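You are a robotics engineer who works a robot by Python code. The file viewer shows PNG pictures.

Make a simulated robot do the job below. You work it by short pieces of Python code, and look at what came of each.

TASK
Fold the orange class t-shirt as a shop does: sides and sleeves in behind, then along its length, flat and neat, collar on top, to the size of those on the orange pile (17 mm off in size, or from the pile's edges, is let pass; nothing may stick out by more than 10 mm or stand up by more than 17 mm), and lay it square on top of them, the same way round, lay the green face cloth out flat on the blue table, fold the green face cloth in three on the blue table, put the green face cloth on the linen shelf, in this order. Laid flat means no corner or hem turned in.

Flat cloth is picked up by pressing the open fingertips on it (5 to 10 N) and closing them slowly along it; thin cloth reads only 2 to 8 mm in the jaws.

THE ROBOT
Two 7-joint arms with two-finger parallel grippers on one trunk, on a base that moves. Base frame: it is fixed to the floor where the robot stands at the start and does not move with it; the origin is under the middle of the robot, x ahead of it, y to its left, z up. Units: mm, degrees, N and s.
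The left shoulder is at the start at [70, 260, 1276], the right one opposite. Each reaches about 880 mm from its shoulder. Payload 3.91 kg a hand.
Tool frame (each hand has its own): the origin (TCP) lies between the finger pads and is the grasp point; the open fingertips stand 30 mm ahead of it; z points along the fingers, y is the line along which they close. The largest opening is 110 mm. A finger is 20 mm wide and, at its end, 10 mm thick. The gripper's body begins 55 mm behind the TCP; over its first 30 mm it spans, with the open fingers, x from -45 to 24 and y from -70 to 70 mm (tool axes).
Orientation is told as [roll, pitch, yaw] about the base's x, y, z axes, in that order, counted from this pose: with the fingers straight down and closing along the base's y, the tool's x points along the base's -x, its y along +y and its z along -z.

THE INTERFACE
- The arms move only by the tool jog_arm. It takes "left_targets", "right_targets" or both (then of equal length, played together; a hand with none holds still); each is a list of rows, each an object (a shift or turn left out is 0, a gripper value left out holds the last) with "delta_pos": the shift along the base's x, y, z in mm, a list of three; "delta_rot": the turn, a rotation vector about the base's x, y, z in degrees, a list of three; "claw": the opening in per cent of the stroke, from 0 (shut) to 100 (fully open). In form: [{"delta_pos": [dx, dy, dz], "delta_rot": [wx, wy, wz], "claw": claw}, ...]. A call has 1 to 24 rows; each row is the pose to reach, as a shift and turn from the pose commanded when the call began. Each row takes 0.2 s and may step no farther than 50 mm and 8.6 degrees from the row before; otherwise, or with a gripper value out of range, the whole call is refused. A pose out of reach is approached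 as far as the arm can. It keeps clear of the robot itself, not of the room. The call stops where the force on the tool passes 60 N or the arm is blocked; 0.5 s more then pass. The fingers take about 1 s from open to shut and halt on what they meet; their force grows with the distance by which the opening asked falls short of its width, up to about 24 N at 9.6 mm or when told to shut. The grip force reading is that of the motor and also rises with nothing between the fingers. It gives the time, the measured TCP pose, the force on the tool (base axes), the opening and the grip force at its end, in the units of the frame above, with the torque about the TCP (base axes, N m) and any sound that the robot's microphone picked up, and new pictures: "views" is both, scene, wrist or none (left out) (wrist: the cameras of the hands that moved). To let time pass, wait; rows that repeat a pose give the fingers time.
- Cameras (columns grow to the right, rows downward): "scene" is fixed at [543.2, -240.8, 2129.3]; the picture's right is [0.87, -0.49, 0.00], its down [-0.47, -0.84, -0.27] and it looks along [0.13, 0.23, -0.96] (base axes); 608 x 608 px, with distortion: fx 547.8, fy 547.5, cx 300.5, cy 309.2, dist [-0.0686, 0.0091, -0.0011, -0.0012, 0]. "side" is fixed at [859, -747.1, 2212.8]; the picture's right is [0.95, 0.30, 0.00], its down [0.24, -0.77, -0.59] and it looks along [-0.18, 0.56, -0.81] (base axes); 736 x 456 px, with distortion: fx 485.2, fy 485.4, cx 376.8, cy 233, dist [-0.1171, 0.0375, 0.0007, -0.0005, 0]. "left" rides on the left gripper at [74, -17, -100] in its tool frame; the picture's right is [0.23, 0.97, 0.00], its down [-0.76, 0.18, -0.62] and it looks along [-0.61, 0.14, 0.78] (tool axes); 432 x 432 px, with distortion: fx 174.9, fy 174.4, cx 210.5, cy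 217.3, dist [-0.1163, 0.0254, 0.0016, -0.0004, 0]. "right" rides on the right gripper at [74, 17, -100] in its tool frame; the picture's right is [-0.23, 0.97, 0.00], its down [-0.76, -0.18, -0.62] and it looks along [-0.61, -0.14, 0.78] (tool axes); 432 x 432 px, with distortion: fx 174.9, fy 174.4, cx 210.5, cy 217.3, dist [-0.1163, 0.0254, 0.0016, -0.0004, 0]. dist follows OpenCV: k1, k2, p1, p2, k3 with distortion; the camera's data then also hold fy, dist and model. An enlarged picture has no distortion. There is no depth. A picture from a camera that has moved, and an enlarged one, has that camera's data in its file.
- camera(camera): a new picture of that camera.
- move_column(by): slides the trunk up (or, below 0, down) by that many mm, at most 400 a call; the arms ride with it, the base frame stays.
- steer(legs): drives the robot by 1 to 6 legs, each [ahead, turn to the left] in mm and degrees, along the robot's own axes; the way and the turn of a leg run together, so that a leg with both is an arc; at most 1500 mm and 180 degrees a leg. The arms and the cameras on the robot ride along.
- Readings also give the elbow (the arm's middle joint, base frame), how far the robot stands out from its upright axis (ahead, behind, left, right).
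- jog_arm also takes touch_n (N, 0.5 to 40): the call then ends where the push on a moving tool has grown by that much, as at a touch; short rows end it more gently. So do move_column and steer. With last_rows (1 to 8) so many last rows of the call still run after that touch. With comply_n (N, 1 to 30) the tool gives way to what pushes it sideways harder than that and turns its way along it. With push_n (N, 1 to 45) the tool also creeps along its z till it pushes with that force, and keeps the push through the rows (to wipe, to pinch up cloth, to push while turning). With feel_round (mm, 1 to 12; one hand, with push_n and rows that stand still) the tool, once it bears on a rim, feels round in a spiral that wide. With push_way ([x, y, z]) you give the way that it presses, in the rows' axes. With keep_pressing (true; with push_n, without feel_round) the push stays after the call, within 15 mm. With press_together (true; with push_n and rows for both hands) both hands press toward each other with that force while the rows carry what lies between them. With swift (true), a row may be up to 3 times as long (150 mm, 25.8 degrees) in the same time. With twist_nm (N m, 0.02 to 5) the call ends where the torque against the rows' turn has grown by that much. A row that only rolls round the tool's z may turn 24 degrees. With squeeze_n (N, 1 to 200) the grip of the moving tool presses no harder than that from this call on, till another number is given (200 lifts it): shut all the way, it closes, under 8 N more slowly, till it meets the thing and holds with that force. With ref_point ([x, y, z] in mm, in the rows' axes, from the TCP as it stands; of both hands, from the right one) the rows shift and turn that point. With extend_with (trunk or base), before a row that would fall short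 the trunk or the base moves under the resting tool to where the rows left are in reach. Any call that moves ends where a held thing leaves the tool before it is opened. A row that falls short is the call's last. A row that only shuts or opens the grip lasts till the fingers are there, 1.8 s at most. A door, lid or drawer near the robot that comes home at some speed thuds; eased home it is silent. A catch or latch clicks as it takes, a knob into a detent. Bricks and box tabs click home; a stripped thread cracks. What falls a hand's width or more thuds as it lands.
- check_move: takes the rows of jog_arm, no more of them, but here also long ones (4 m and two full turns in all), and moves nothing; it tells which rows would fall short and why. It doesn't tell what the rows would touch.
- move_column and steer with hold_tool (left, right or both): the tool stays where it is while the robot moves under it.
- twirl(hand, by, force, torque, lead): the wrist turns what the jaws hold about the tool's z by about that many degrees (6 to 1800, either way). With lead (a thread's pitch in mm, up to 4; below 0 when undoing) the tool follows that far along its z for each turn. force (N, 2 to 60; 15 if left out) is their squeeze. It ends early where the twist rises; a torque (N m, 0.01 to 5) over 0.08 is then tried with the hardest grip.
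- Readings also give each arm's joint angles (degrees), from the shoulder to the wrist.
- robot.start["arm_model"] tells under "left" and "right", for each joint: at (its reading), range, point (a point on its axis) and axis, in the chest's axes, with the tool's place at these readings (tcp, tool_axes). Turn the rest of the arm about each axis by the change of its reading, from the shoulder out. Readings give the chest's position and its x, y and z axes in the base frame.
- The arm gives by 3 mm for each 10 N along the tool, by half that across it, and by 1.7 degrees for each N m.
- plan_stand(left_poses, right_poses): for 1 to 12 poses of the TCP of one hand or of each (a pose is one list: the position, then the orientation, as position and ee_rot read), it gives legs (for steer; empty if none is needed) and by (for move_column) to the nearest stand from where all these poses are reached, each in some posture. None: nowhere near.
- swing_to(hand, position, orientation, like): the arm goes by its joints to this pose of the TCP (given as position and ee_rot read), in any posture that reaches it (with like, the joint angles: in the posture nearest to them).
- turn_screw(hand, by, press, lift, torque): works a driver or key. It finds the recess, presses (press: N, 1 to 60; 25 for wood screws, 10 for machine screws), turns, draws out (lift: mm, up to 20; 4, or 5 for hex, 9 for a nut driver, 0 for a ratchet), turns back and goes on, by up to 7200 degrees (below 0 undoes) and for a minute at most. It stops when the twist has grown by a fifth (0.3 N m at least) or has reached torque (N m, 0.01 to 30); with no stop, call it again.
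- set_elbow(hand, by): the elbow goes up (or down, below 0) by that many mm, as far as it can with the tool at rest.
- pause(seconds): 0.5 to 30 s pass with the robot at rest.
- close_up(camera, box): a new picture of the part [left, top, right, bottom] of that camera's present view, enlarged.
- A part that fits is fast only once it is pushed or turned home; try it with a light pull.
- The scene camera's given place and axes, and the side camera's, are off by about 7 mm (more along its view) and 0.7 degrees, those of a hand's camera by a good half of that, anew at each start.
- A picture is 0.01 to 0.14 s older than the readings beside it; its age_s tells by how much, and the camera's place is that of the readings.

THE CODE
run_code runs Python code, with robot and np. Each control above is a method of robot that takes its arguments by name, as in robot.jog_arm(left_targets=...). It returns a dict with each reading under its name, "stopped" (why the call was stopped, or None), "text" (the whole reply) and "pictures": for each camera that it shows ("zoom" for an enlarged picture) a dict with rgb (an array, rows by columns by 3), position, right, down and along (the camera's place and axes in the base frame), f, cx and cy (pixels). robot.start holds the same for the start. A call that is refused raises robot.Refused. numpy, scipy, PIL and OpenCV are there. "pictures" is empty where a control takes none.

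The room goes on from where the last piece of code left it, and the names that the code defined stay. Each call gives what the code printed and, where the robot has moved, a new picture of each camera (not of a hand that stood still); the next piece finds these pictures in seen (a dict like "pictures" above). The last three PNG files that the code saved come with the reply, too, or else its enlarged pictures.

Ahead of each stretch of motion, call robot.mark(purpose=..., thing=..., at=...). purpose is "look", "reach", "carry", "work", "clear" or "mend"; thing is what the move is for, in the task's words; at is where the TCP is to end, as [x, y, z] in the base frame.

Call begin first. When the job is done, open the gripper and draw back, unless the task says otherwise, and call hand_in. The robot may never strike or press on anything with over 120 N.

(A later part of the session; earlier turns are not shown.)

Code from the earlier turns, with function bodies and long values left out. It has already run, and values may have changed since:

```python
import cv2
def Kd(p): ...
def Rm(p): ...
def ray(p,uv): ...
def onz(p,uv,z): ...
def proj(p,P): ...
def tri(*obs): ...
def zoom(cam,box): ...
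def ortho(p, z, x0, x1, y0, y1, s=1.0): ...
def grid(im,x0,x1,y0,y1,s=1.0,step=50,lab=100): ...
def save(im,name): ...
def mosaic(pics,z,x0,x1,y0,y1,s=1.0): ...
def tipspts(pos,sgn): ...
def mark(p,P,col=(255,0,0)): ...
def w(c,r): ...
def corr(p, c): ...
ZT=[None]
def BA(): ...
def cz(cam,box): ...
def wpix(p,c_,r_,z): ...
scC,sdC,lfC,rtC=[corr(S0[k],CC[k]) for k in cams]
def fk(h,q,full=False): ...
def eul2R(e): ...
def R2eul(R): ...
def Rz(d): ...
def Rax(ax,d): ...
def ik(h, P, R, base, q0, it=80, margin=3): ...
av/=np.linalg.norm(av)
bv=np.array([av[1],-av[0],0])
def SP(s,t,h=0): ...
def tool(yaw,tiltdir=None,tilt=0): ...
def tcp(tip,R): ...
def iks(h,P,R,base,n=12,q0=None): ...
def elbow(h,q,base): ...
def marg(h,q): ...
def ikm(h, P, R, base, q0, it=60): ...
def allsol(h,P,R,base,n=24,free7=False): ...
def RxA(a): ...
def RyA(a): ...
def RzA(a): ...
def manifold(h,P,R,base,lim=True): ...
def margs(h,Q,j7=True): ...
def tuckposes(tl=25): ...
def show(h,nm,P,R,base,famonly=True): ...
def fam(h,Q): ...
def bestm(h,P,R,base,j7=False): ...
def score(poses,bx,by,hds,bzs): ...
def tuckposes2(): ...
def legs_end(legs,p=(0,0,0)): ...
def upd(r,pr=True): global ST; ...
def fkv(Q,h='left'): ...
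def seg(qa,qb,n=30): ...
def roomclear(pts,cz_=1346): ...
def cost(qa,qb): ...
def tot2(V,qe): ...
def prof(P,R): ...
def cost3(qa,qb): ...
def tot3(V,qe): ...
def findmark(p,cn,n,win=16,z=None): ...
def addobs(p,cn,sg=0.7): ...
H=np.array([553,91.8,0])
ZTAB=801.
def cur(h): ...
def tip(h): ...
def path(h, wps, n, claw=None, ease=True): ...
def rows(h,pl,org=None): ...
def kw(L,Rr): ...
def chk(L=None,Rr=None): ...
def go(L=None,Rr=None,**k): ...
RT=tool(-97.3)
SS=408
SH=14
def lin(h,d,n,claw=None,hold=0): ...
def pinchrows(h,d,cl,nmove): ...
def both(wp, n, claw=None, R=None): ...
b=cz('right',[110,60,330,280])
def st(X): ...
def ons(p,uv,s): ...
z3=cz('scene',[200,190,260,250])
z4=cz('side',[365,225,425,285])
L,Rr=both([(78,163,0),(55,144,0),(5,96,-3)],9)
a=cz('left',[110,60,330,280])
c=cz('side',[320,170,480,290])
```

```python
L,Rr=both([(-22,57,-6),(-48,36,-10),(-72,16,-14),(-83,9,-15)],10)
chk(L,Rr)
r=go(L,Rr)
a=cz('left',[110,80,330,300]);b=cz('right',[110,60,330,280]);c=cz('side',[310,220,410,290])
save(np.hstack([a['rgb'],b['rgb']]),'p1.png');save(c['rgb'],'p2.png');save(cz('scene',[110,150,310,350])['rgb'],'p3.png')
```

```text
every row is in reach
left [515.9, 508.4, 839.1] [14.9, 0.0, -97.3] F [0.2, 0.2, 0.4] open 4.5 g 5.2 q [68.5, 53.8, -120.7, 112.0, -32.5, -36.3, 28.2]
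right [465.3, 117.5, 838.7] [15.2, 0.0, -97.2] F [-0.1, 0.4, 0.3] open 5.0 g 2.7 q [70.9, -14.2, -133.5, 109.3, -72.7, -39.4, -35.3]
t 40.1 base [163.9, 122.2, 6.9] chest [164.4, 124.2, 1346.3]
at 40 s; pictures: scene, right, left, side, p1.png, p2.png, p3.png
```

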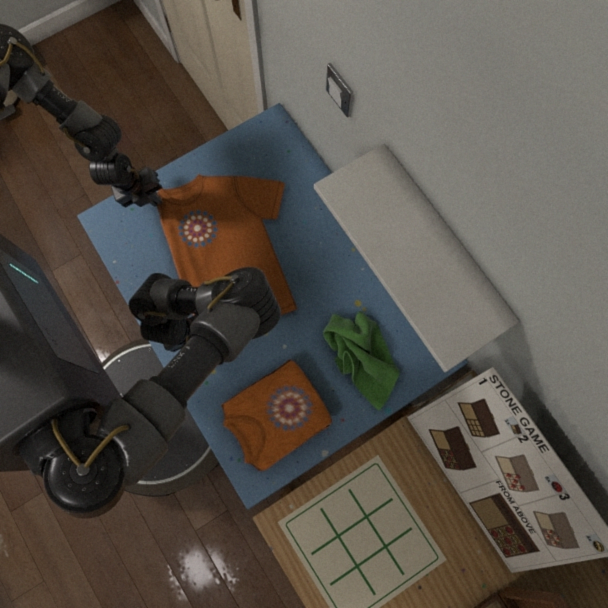

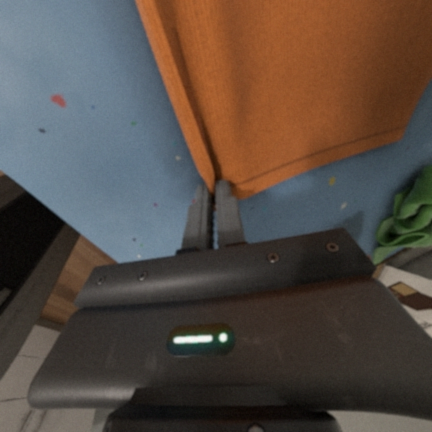

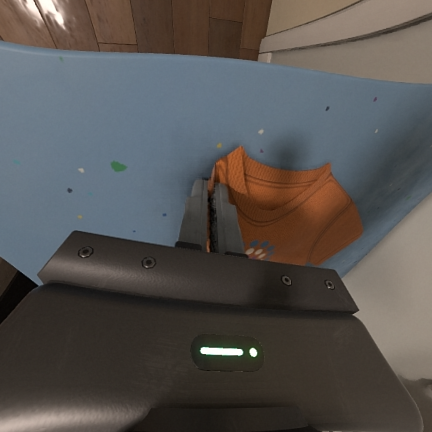

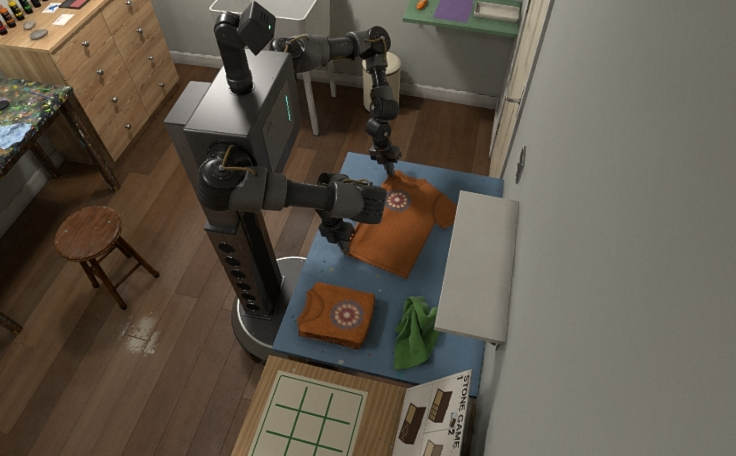

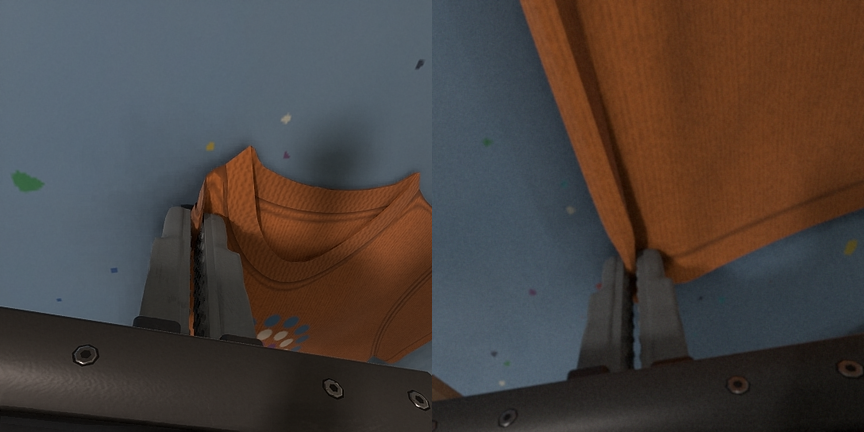

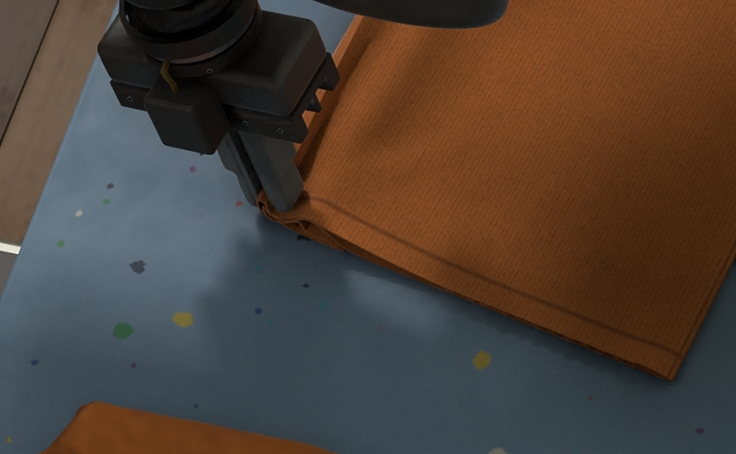

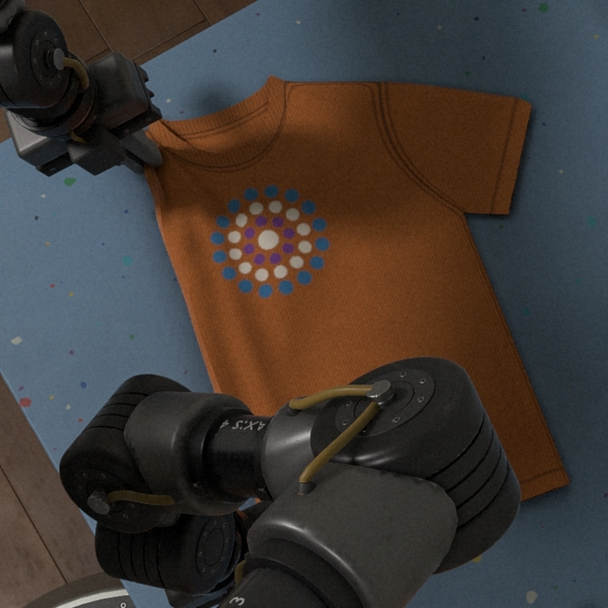

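```python
robot.mark(purpose='clear',thing='orange class t-shirt',at=tcp(SP(SS,-105,55),RT).tolist())
L,Rr=both([(-93,12,-15)],3,claw=[11,18,25])
r=go(L,Rr,)
robot.mark(purpose='reach',thing='orange class t-shirt, far fold line',at=tcp(SP(SS,80,100),RT).tolist())
L,Rr=both([(-104,50,-13),(-60,100,-8),(80,100,0)],11,claw=[25,25,30]+[37]*8)
r=go(L,Rr)
a=cz('left',[60,40,360,340]);b=cz('right',[60,0,360,300]);c=cz('side',[320,160,480,290])
save(np.hstack([a['rgb'],b['rgb']]),'p1.png');save(c['rgb'],'p2.png');save(cz('scene',[120,150,320,350])['rgb'],'p3.png')
```

```text
left [505.2, 508.8, 841.8] [14.9, -0.1, -97.3] F [0.0, 0.3, 0.5] open 27.4 g 0.1 q [68.1, 55.0, -120.9, 113.9, -32.2, -37.5, 27.8]
right [454.8, 118.0, 842.3] [15.1, 0.0, -97.2] F [0.4, -0.3, 0.2] open 27.4 g 0.1 q [70.6, -15.5, -133.5, 110.7, -74.6, -39.5, -31.9]
t 41.3 base [163.9, 122.2, 6.9] chest [164.5, 124.4, 1346.2]
left [683.8, 486.6, 931.1] [0.2, 0.3, -97.5] F [0.2, 0.4, 0.3] open 40.3 g 0.0 q [86.0, 31.1, -116.7, 81.3, -61.1, 0.4, 36.6]
right [634.1, 95.9, 931.1] [0.1, 0.0, -97.3] F [0.1, 0.0, -0.1] open 40.6 g 0.1 q [86.9, 8.5, -119.1, 97.5, -61.0, -6.8, -77.5]
t 44.3 base [163.9, 122.2, 6.9] chest [164.2, 124.3, 1348.4]
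at 44 s; pictures: scene, right, left, side, p1.png, p2.png, p3.png
```

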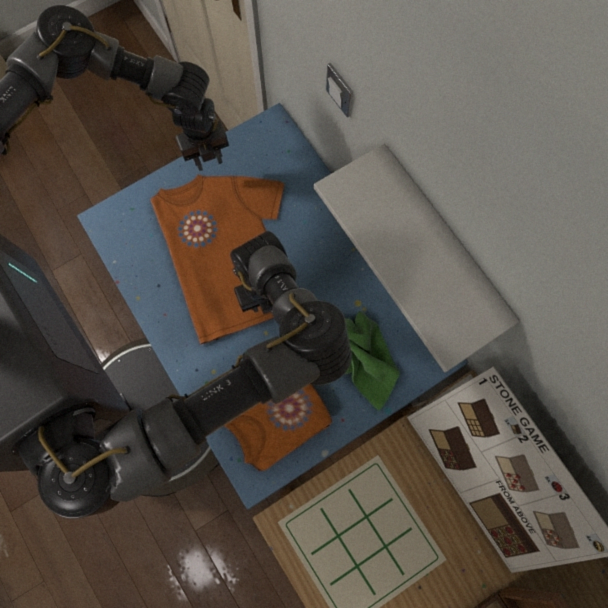

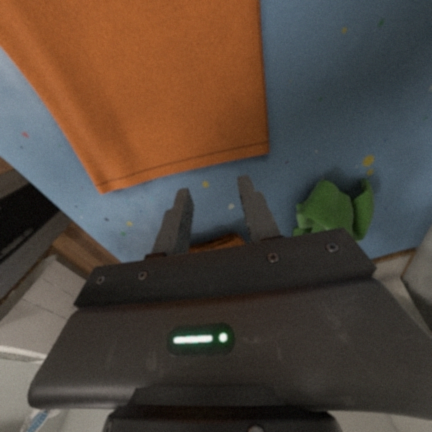

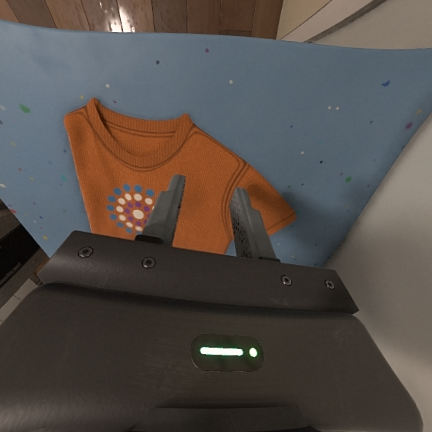

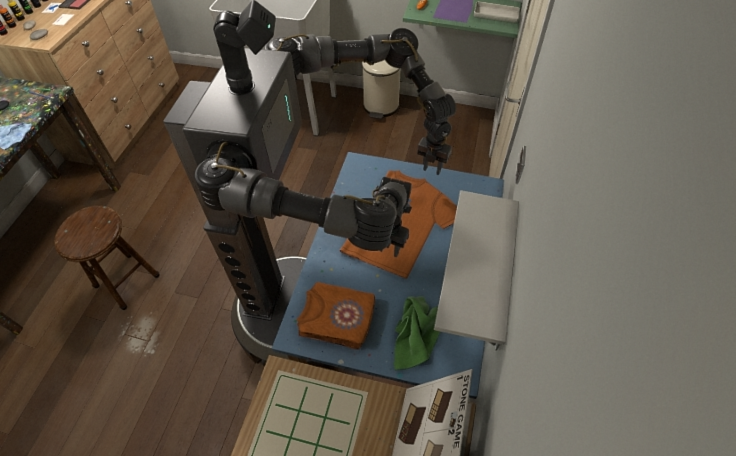

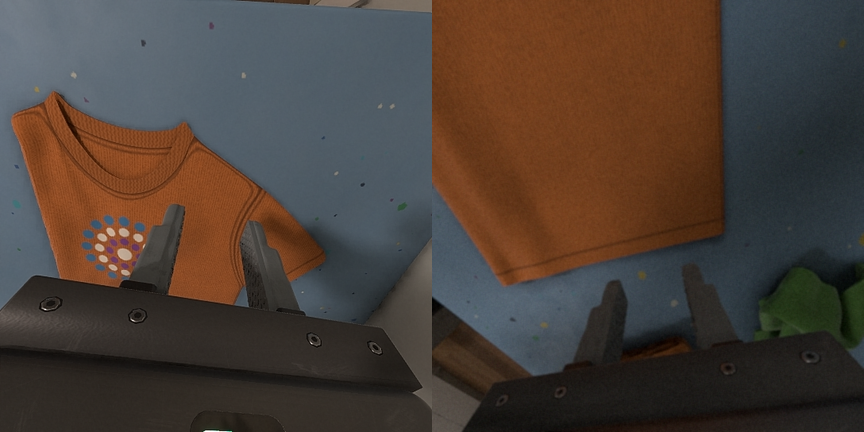

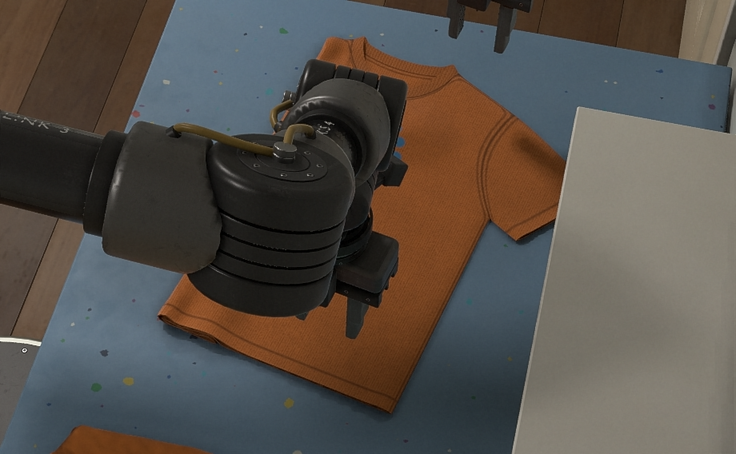

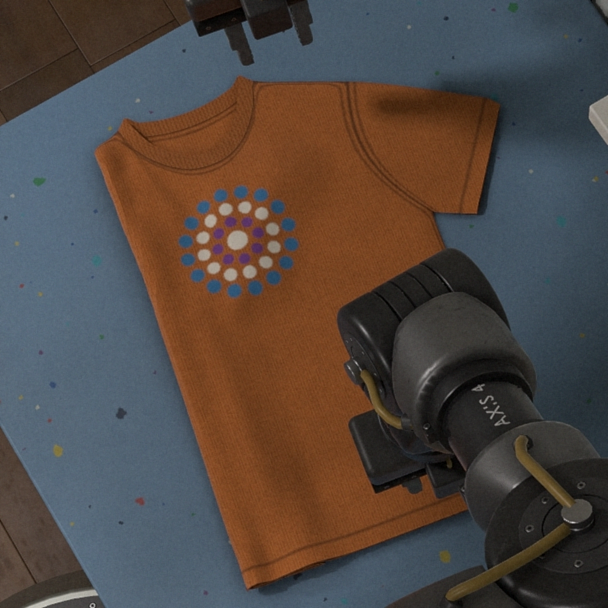

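```python
def orthoF(p,O,u,v,z,u0,u1,v0,v1,s=2.):
    # picture: up=+u, right=+v
    U,V=np.meshgrid(np.arange(u1,u0,-1/s),np.arange(v0,v1,1/s),indexing='ij')
    P=np.array([O[0],O[1],z])+U.reshape(-1,1)*u+V.reshape(-1,1)*v
    uv=proj(p,P).reshape(U.shape+(2,)).astype(np.float32)
    im=cv2.remap(p['rgb'],uv[...,0],uv[...,1],cv2.INTER_CUBIC)
    m=(uv[...,0]>=1)&(uv[...,0]<=p['rgb'].shape[1]-2)&(uv[...,1]>=1)&(uv[...,1]<=p['rgb'].shape[0]-2)
    return im,m
def viewF(pics,O,u,v,z,u0,u1,v0,v1,s=2.,step=20,gain=1.4):
    out=None
    for p in pics:
        im,m=orthoF(p,O,u,v,z,u0,u1,v0,v1,s)
        if out is None:out=np.zeros_like(im)
        out[m]=im[m]
    out=np.clip(out*float(gain),0,255).astype(np.uint8);ov=out.copy()
    for a_ in np.arange(np.ceil(u0/step)*step,u1,step):
        r_=int(round((u1-a_)*s));cv2.line(ov,(0,r_),(out.shape[1],r_),(255,255,255),1)
    for a_ in np.arange(np.ceil(v0/step)*step,v1,step):
        c_=int(round((a_-v0)*s));cv2.line(ov,(c_,0),(c_,out.shape[0]),(255,255,255),1)
    out=cv2.addWeighted(out,0.82,ov,0.18,0)
    for a_ in np.arange(np.ceil(u0/step/2)*step*2,u1,step*2):cv2.putText(out,'%d'%a_,(2,int((u1-a_)*s)-2),0,0.4,(255,255,0),1)
    for a_ in np.arange(np.ceil(v0/step/2)*step*2,v1,step*2):cv2.putText(out,'%d'%a_,(int((a_-v0)*s)+2,12),0,0.4,(255,255,0),1)
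    return out
ZT[0]=800.5;CC,zt,PTS,sol=BA()
im1=viewF([cz('scene',[120,150,320,350])],H,av,bv,808,-30,470,-130,270)
im2=viewF([cz('right',[0,0,300,300])],H,av,bv,805,-30,470,-130,270)
save(np.hstack([im1,im2]),'p1.png');save(cz('side',[335,240,415,290])['rgb'],'p2.png')
```

```text
z 800.5779486314293 +- 0.640036426115713 rms 0.4158203882950484 xy sd [0.6 0.7 0.6 0.7]
scene [-0.55, -2.72, -2.52, -0.65, -0.01, -0.3]
side [-2.91, -0.95, -2.67, -0.18, 0.11, -0.11]
left [1.19, 0.23, 1.35, -0.29, 0.35, -0.2]
right [-2.56, 1.88, -1.35, 0.04, -0.64, 0.28]
at 44 s; pictures: p1.png, p2.png
```

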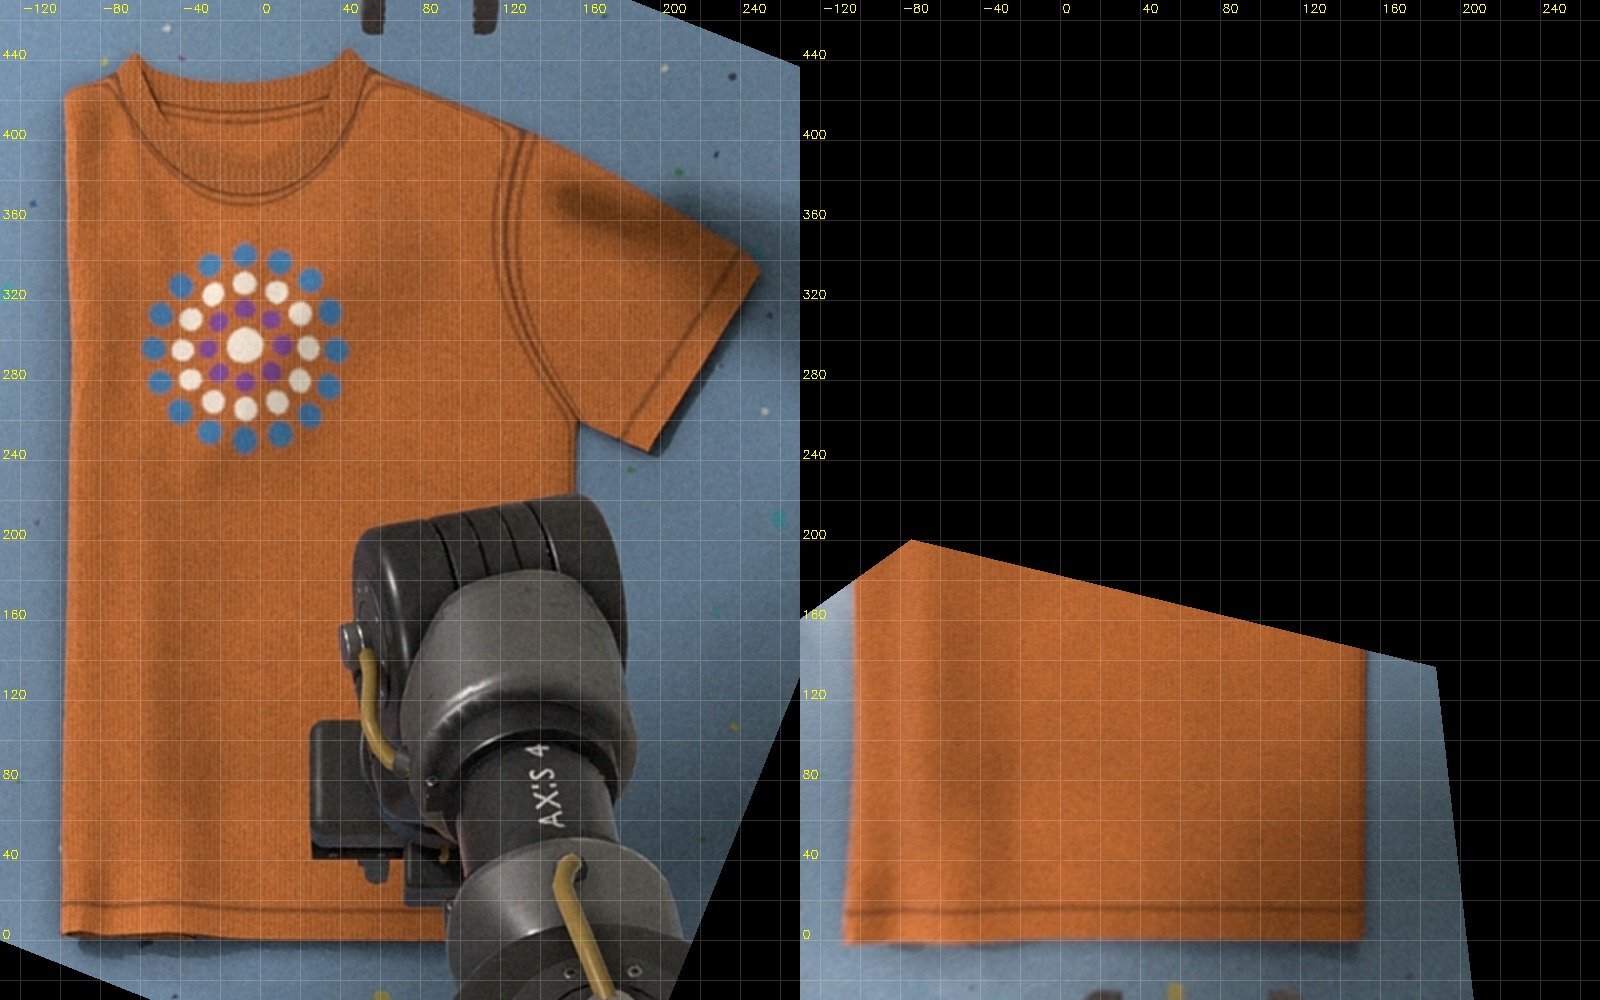

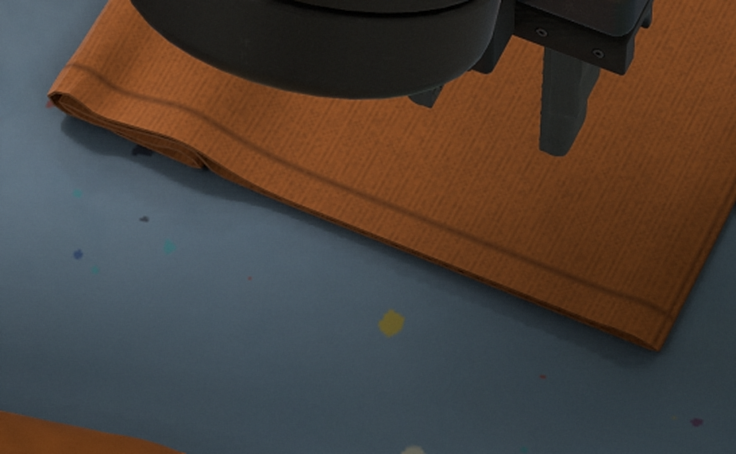

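```python
H=H-12.3*bv;ang=np.radians(82.05);av=np.array([np.cos(ang),np.sin(ang),0]);bv=np.array([av[1],-av[0],0]);ZTAB=800.6
YW=-97.95;SS=407;SH=14;TF=93.5
def both(wp,n,claw=None):
    out=[]
    for h,s in (('left',SS),('right',SH)):
        w_=[]
        for t,hh,tl in wp:
            Rr_=tool(YW,bv,tl);w_.append((tcp(SP(s,t,hh),Rr_),Rr_))
        out.append(path(h,w_,n,claw=claw))
    return out
robot.mark(purpose='reach',thing='orange class t-shirt, far fold line',at=tcp(SP(SS,TF,2),tool(YW)).tolist())
L,Rr=both([(TF,40,0),(TF,11,0)],6)
r=go(L,Rr)
def topos(h,P,n,hold):
    return lin(h,np.array(P)-cur(h)[0],n,hold=hold)
r=go(topos('left',tcp(SP(SS,TF,7),tool(YW)),1,4),topos('right',tcp(SP(SH,TF,7),tool(YW)),1,4),push_n=7)
print(st(tip('left')),st(tip('right')))
a=cz('left',[130,100,290,260]);b=cz('right',[130,100,290,260])
save(np.hstack([a['rgb'],b['rgb']]),'p1.png')
```

```text
left [690.1, 483.6, 841.0] [-0.1, 0.0, -98.1] F [0.0, 0.3, 0.3] open 40.3 g 0.1 q [75.6, 25.3, -118.2, 66.0, -53.5, 1.1, 29.2]
right [635.1, 94.2, 840.5] [0.0, 0.0, -98.2] F [0.4, 0.3, -0.1] open 40.6 g 0.0 q [76.8, 6.1, -123.2, 84.7, -54.4, -10.1, -85.3]
t 45.8 base [163.9, 122.2, 6.9] chest [164.6, 124.1, 1348.4]
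left [690.0, 483.0, 832.8] [0.0, 0.0, -98.1] F [0.2, 0.6, 5.8] open 40.3 g 0.1 q [74.5, 24.6, -118.3, 64.1, -52.7, 1.3, 28.4]
right [635.3, 94.1, 832.8] [0.1, 0.1, -98.3] F [-0.4, -0.5, 8.6] open 40.6 g 0.1 q [75.8, 5.9, -123.6, 83.2, -53.6, -10.2, -86.3]
t 47.0 base [163.9, 122.2, 6.9] chest [163.0, 123.7, 1348.7]
[406.5  93.9   2.2] [13.8 93.5  2.2]
at 47 s; pictures: scene, right, left, side, p1.png
```

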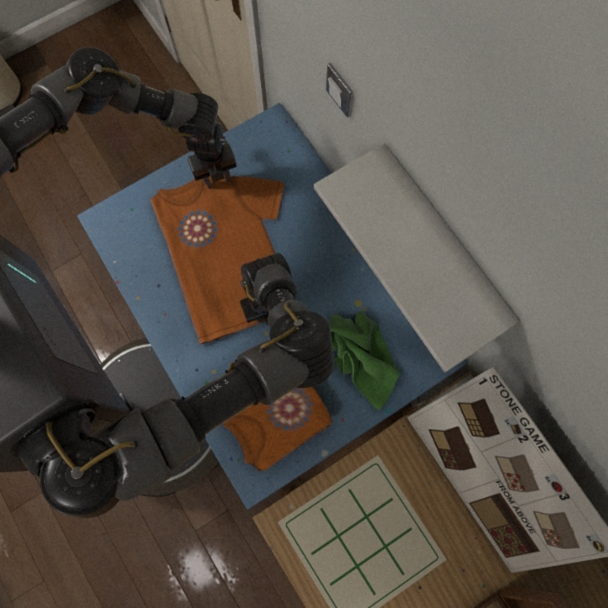

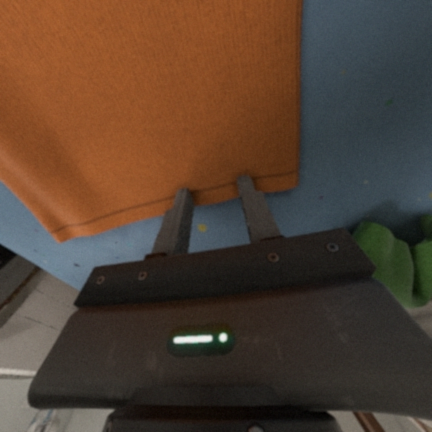

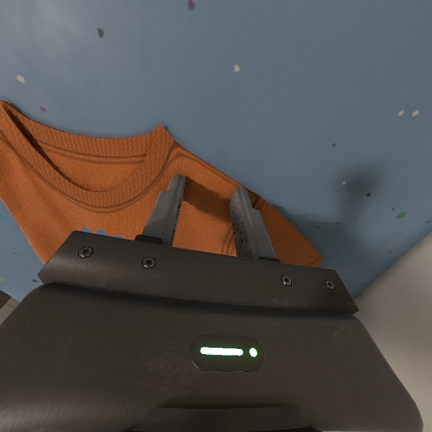

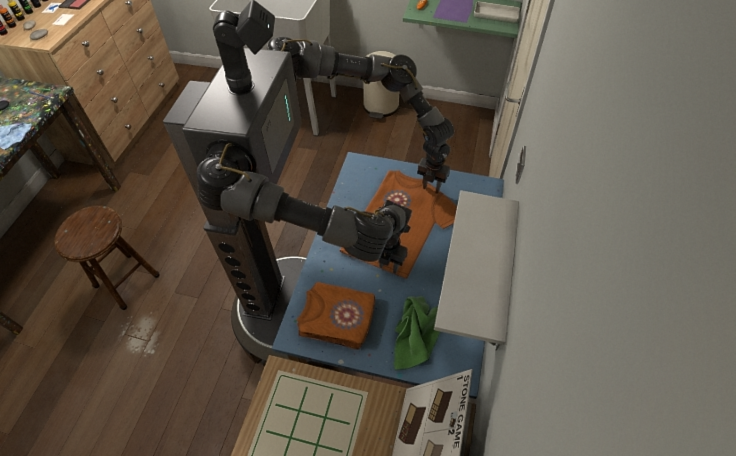

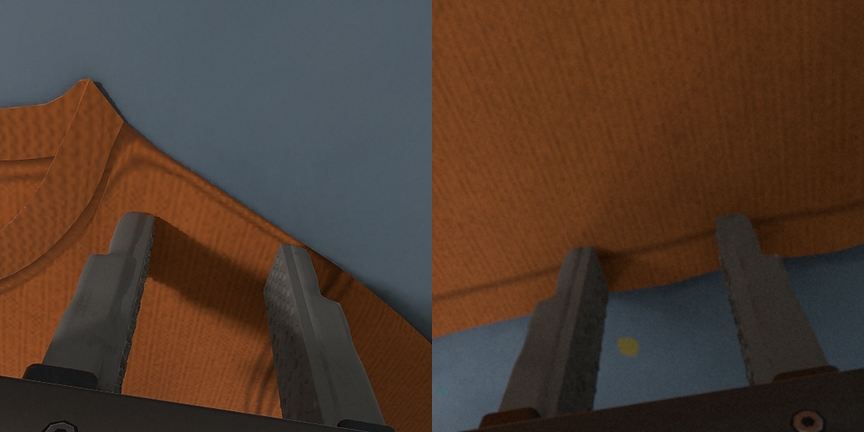

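```python
robot.mark(purpose='work',thing='orange class t-shirt, far side and sleeve',at=tcp(SP(SS,77,9),tool(YW)).tolist())
cl=list(np.linspace(37,0,10)[1:])+[0]
r=go(pinchrows('left',-17*bv,cl,8),pinchrows('right',-17*bv,cl,8),push_n=7)
a=cz('left',[130,100,290,260]);b=cz('right',[130,100,290,260])
u=proj(sdC,tip('right'))[0];c=cz('side',[u[0]-25,u[1]-15,u[0]+25,u[1]+16])
save(np.hstack([a['rgb'],b['rgb']]),'p1.png');save(c['rgb'],'p2.png')
L,Rr=both([(66,24,0),(-8,100,4),(-88,172,8)],13,claw=[0]*13)
chk(L,Rr)
```

```text
left [673.7, 485.1, 832.8] [0.3, -0.1, -97.8] F [0.6, -0.4, 6.8] open 4.5 g 2.2 q [74.4, 27.4, -117.5, 69.5, -52.6, -1.7, 30.1]
right [619.0, 96.5, 832.9] [0.0, 0.1, -98.0] F [2.0, 0.2, 6.8] open 5.6 g 5.7 q [75.5, 5.8, -123.4, 86.1, -54.3, -12.2, -84.0]
t 54.0 base [163.9, 122.2, 6.9] chest [163.4, 123.6, 1348.5]
every row is in reach
at 54 s; pictures: scene, right, left, side, p1.png, p2.png
```

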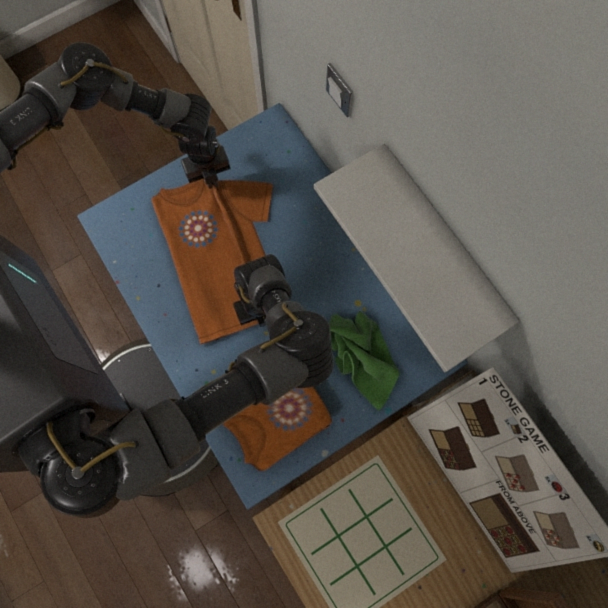

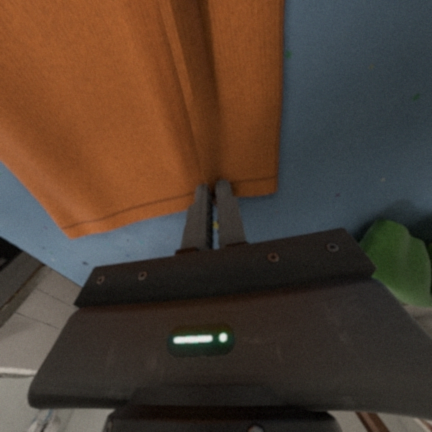

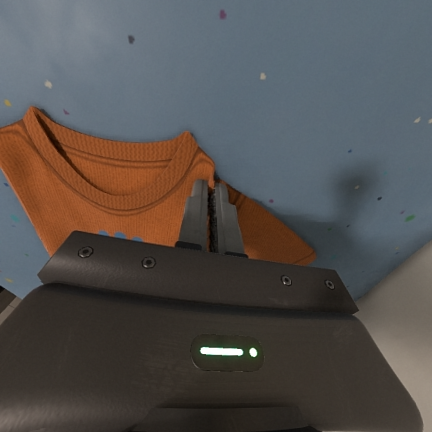

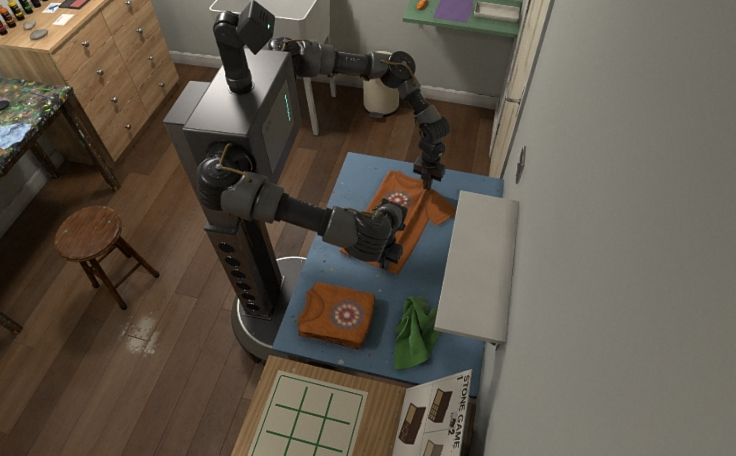

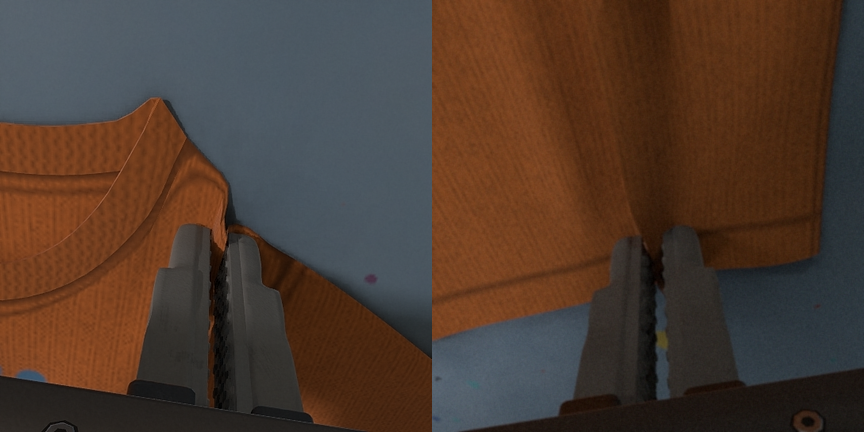

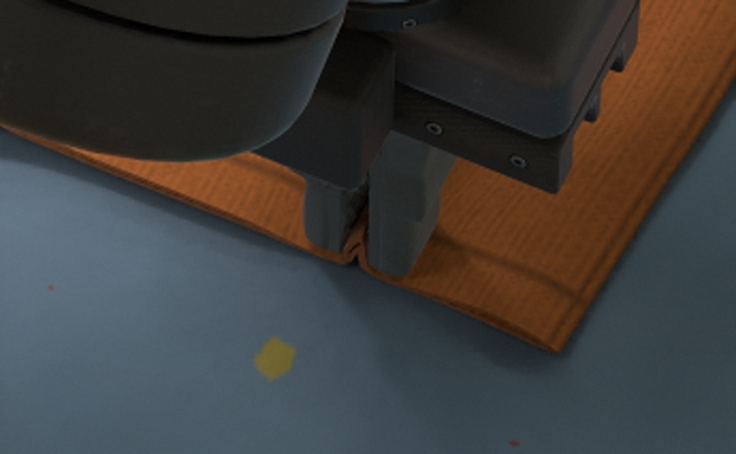

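```python
r=go(L,Rr)
print(st(tip('left')),st(tip('right')))
a=cz('left',[110,60,330,280]);b=cz('right',[110,60,330,280]);c=cz('side',[320,150,450,290])
save(np.hstack([a['rgb'],b['rgb']]),'p1.png');save(c['rgb'],'p2.png');save(cz('scene',[110,130,310,350])['rgb'],'p3.png')
```

```text
left [512.7, 508.7, 998.9] [-8.3, -0.1, -98.0] F [-0.2, -0.6, -0.2] open 4.2 g 3.1 q [95.4, 48.0, -118.8, 120.3, -71.3, -2.3, 54.8]
right [458.9, 118.3, 998.4] [-8.1, 0.1, -98.1] F [0.4, 0.4, -0.6] open 5.3 g 5.4 q [88.7, 1.4, -110.3, 127.2, -68.1, -7.9, -41.7]
t 57.3 base [163.9, 122.2, 6.9] chest [164.6, 124.3, 1348.8]
[407.4 -89.6 168.6] [ 13.4 -88.8 168.1]
at 58 s; pictures: scene, right, left, side, p1.png, p2.png, p3.png
```

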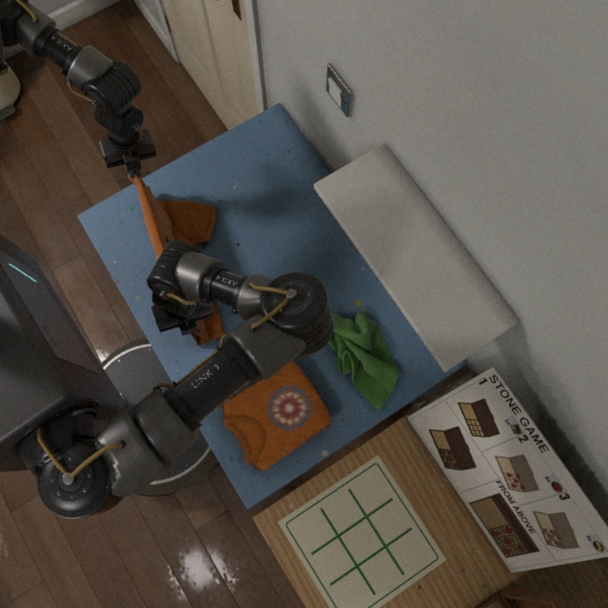

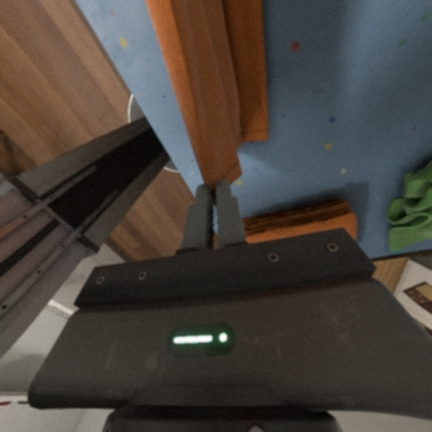

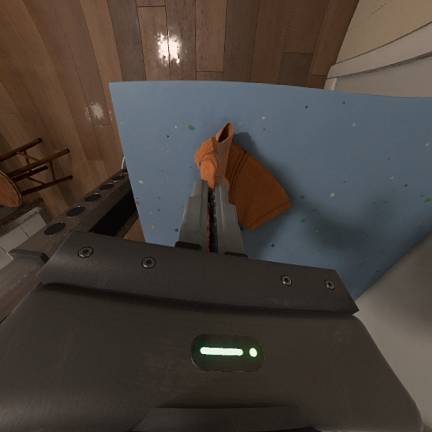

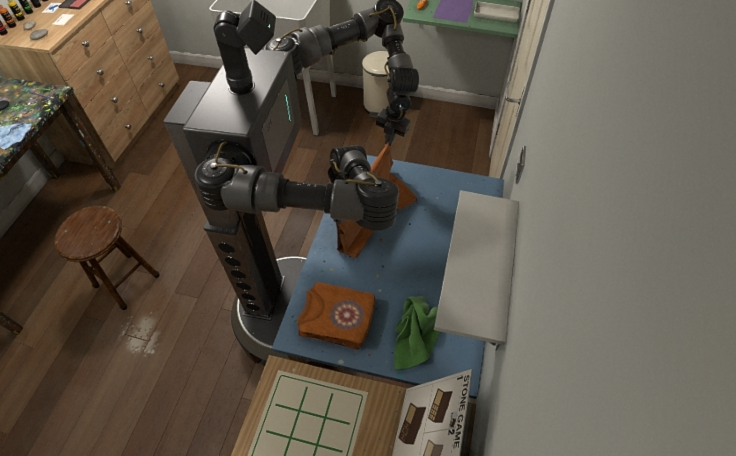

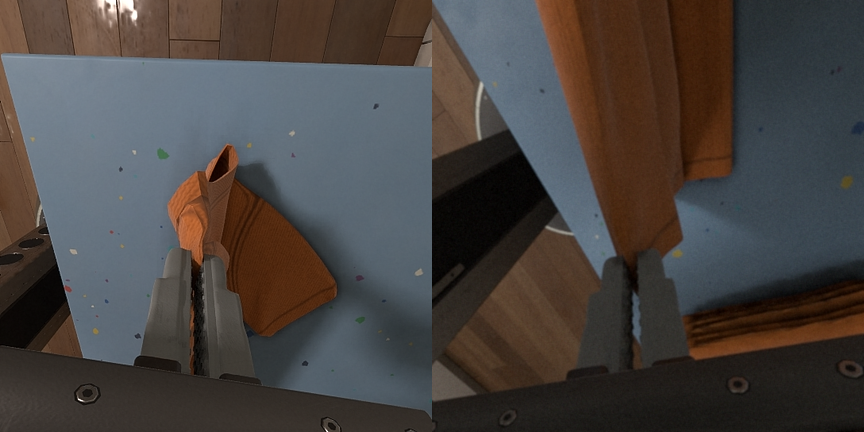

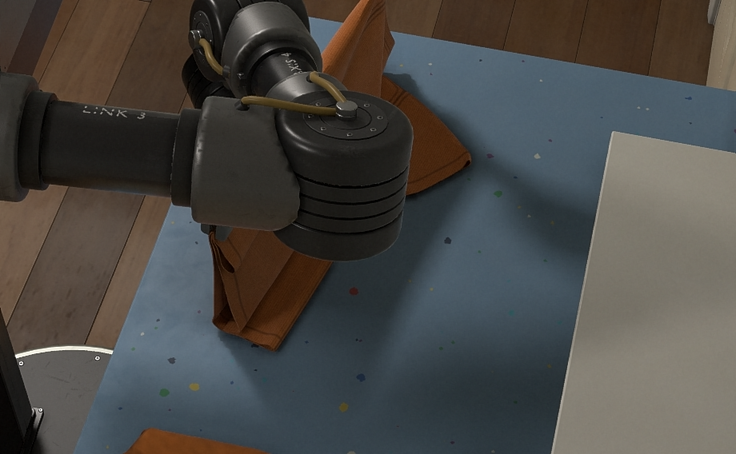

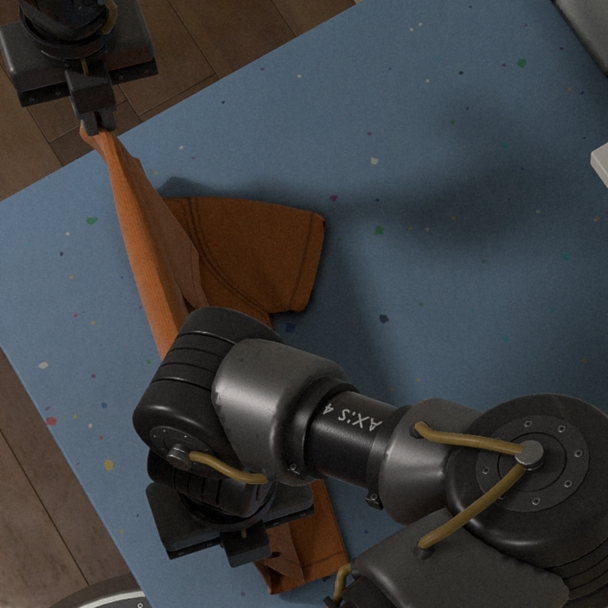

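```python
c=cz('side',[322,215,372,262]);save(c['rgb'],'p1.png')
z3=cz('scene',[135,185,225,275]);save(np.clip(z3['rgb']*1.5,0,255).astype(np.uint8),'p2.png')
a=cz('left',[175,110,265,200]);b=cz('right',[190,80,290,180])
save(np.clip(np.hstack([cv2.resize(a['rgb'],(650,650)),cv2.resize(b['rgb'],(650,650))])*1.4,0,255).astype(np.uint8),'p3.png')
```

```text
at 58 s; pictures: p1.png, p2.png, p3.png
```

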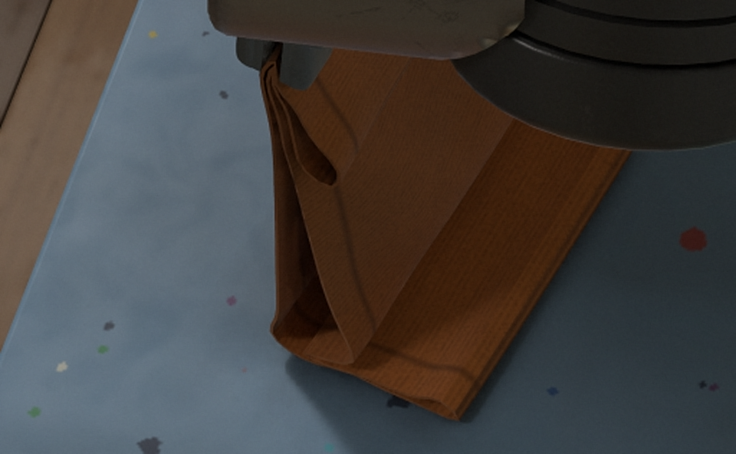

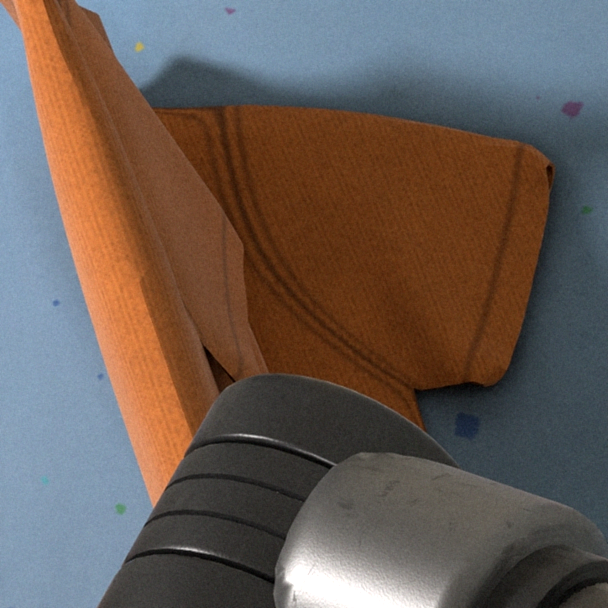

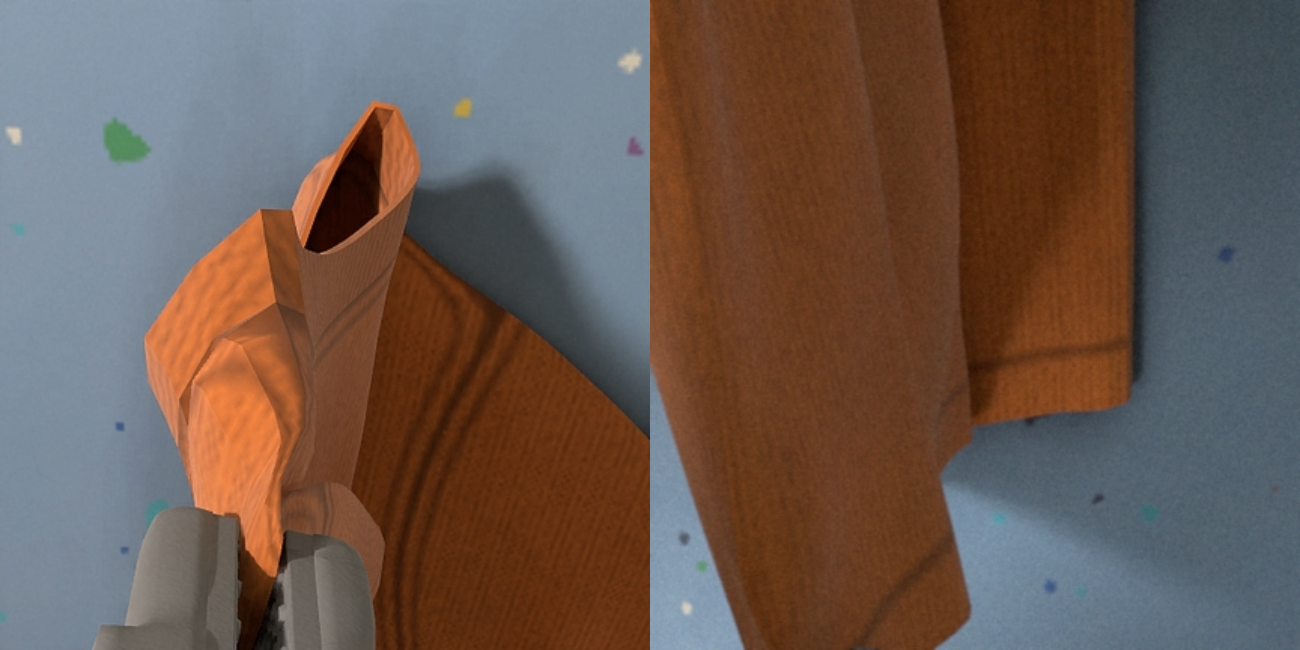

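```python
for uv,s in (((243,245),334),((243,245),325),((243,245),345),((552,170),334),((497,385),246),((415,390),261),((105,15),405)):
    print(uv,s,ons(z3,uv,s))
print(st(onz(z3,(552,170),805)),st(onz(z3,(497,385),805)),st(onz(z3,(415,390),805)))
for uv in ((273,335),(352,365),(457,420),(335,185),(270,68)): print(uv,ons(c,uv,0))
d=cz('side',[370,140,430,215]);save(np.clip(d['rgb']*1.5,0,255).astype(np.uint8),'p1.png')
e=cz('right',[130,0,290,160]);save(np.clip(cv2.resize(e['rgb'],(700,700))*1.5,0,255).astype(np.uint8),'p2.png')
```

```text
(243, 245) 334 [334.  -55.9  23.2]
(243, 245) 325 [325.  -54.5  41. ]
(243, 245) 345 [345.  -57.6   1.5]
(552, 170) 334 [334.   66.3  -2.8]
(497, 385) 246 [246.   17.4  18.2]
(415, 390) 261 [261.  -13.3   5.5]
(105, 15) 405 [405.  -70.3  94. ]
[330.4  66.2   4.4] [252.1  17.1   4.4] [261.5 -13.3   4.4]
(273, 335) [ -0.  -95.1  12. ]
(352, 365) [  0.  -62.9  13.4]
(457, 420) [ -0.  -21.1   5.1]
(335, 185) [ -0.  -63.2 124. ]
(270, 68) [ -0.  -84.3 177.8]
at 58 s; pictures: p1.png, p2.png
```

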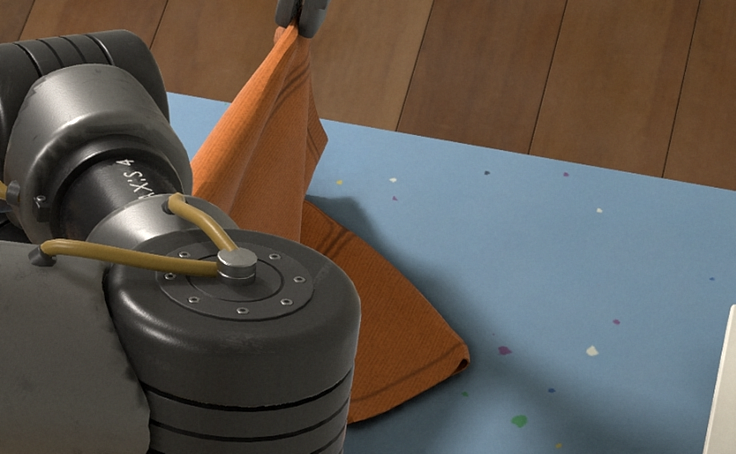

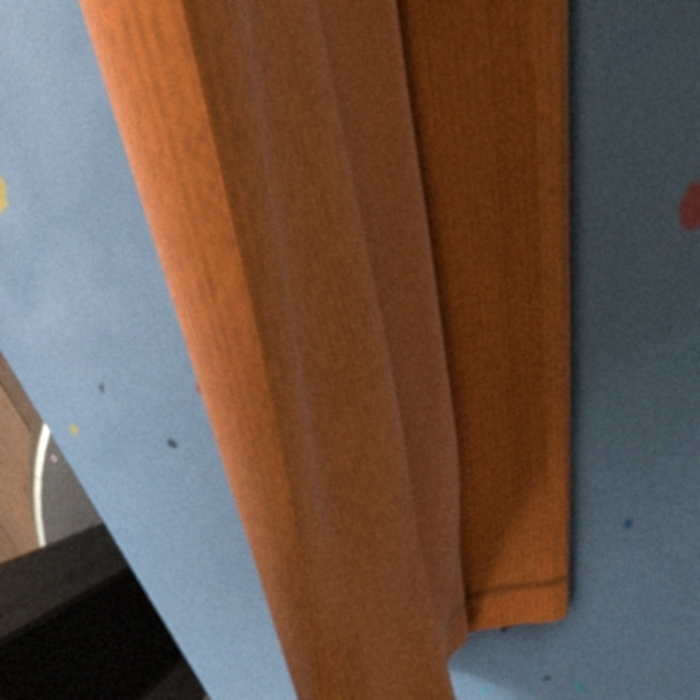

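```python
L,Rr=both([(-70,163,8),(-46,142,9),(-3,97,11),(30,58,13),(52,37,15),(71,18,17),(82,10,18)],18)
chk(L,Rr)
r=go(L,Rr)
print(st(tip('left')),st(tip('right')),r['right_elbow'])
a=cz('left',[60,60,330,330]);b=cz('right',[40,0,340,300]);c=cz('side',[330,215,430,290])
save(np.hstack([a['rgb'],b['rgb']]),'p1.png');save(c['rgb'],'p2.png');save(cz('scene',[120,150,320,350])['rgb'],'p3.png')
```

```text
every row is in reach
left [688.1, 483.6, 839.4] [-18.2, 0.1, -97.8] F [-0.1, -0.3, 0.2] open 4.2 g 2.8 q [73.0, 5.6, -137.0, 31.1, -65.1, 35.2, 19.2]
right [633.4, 95.1, 840.0] [-18.1, -0.2, -98.0] F [-0.2, 0.2, 0.2] open 5.3 g 4.7 q [75.1, 5.2, -121.0, 70.1, -57.3, 14.2, -97.2]
t 61.9 base [163.9, 122.2, 6.9] chest [164.4, 124.2, 1346.1]
[406.9  82.5  10.3] [14.4 82.1 10.9] [627.0, -88.0, 1233.0]
at 62 s; pictures: scene, right, left, side, p1.png, p2.png, p3.png
```

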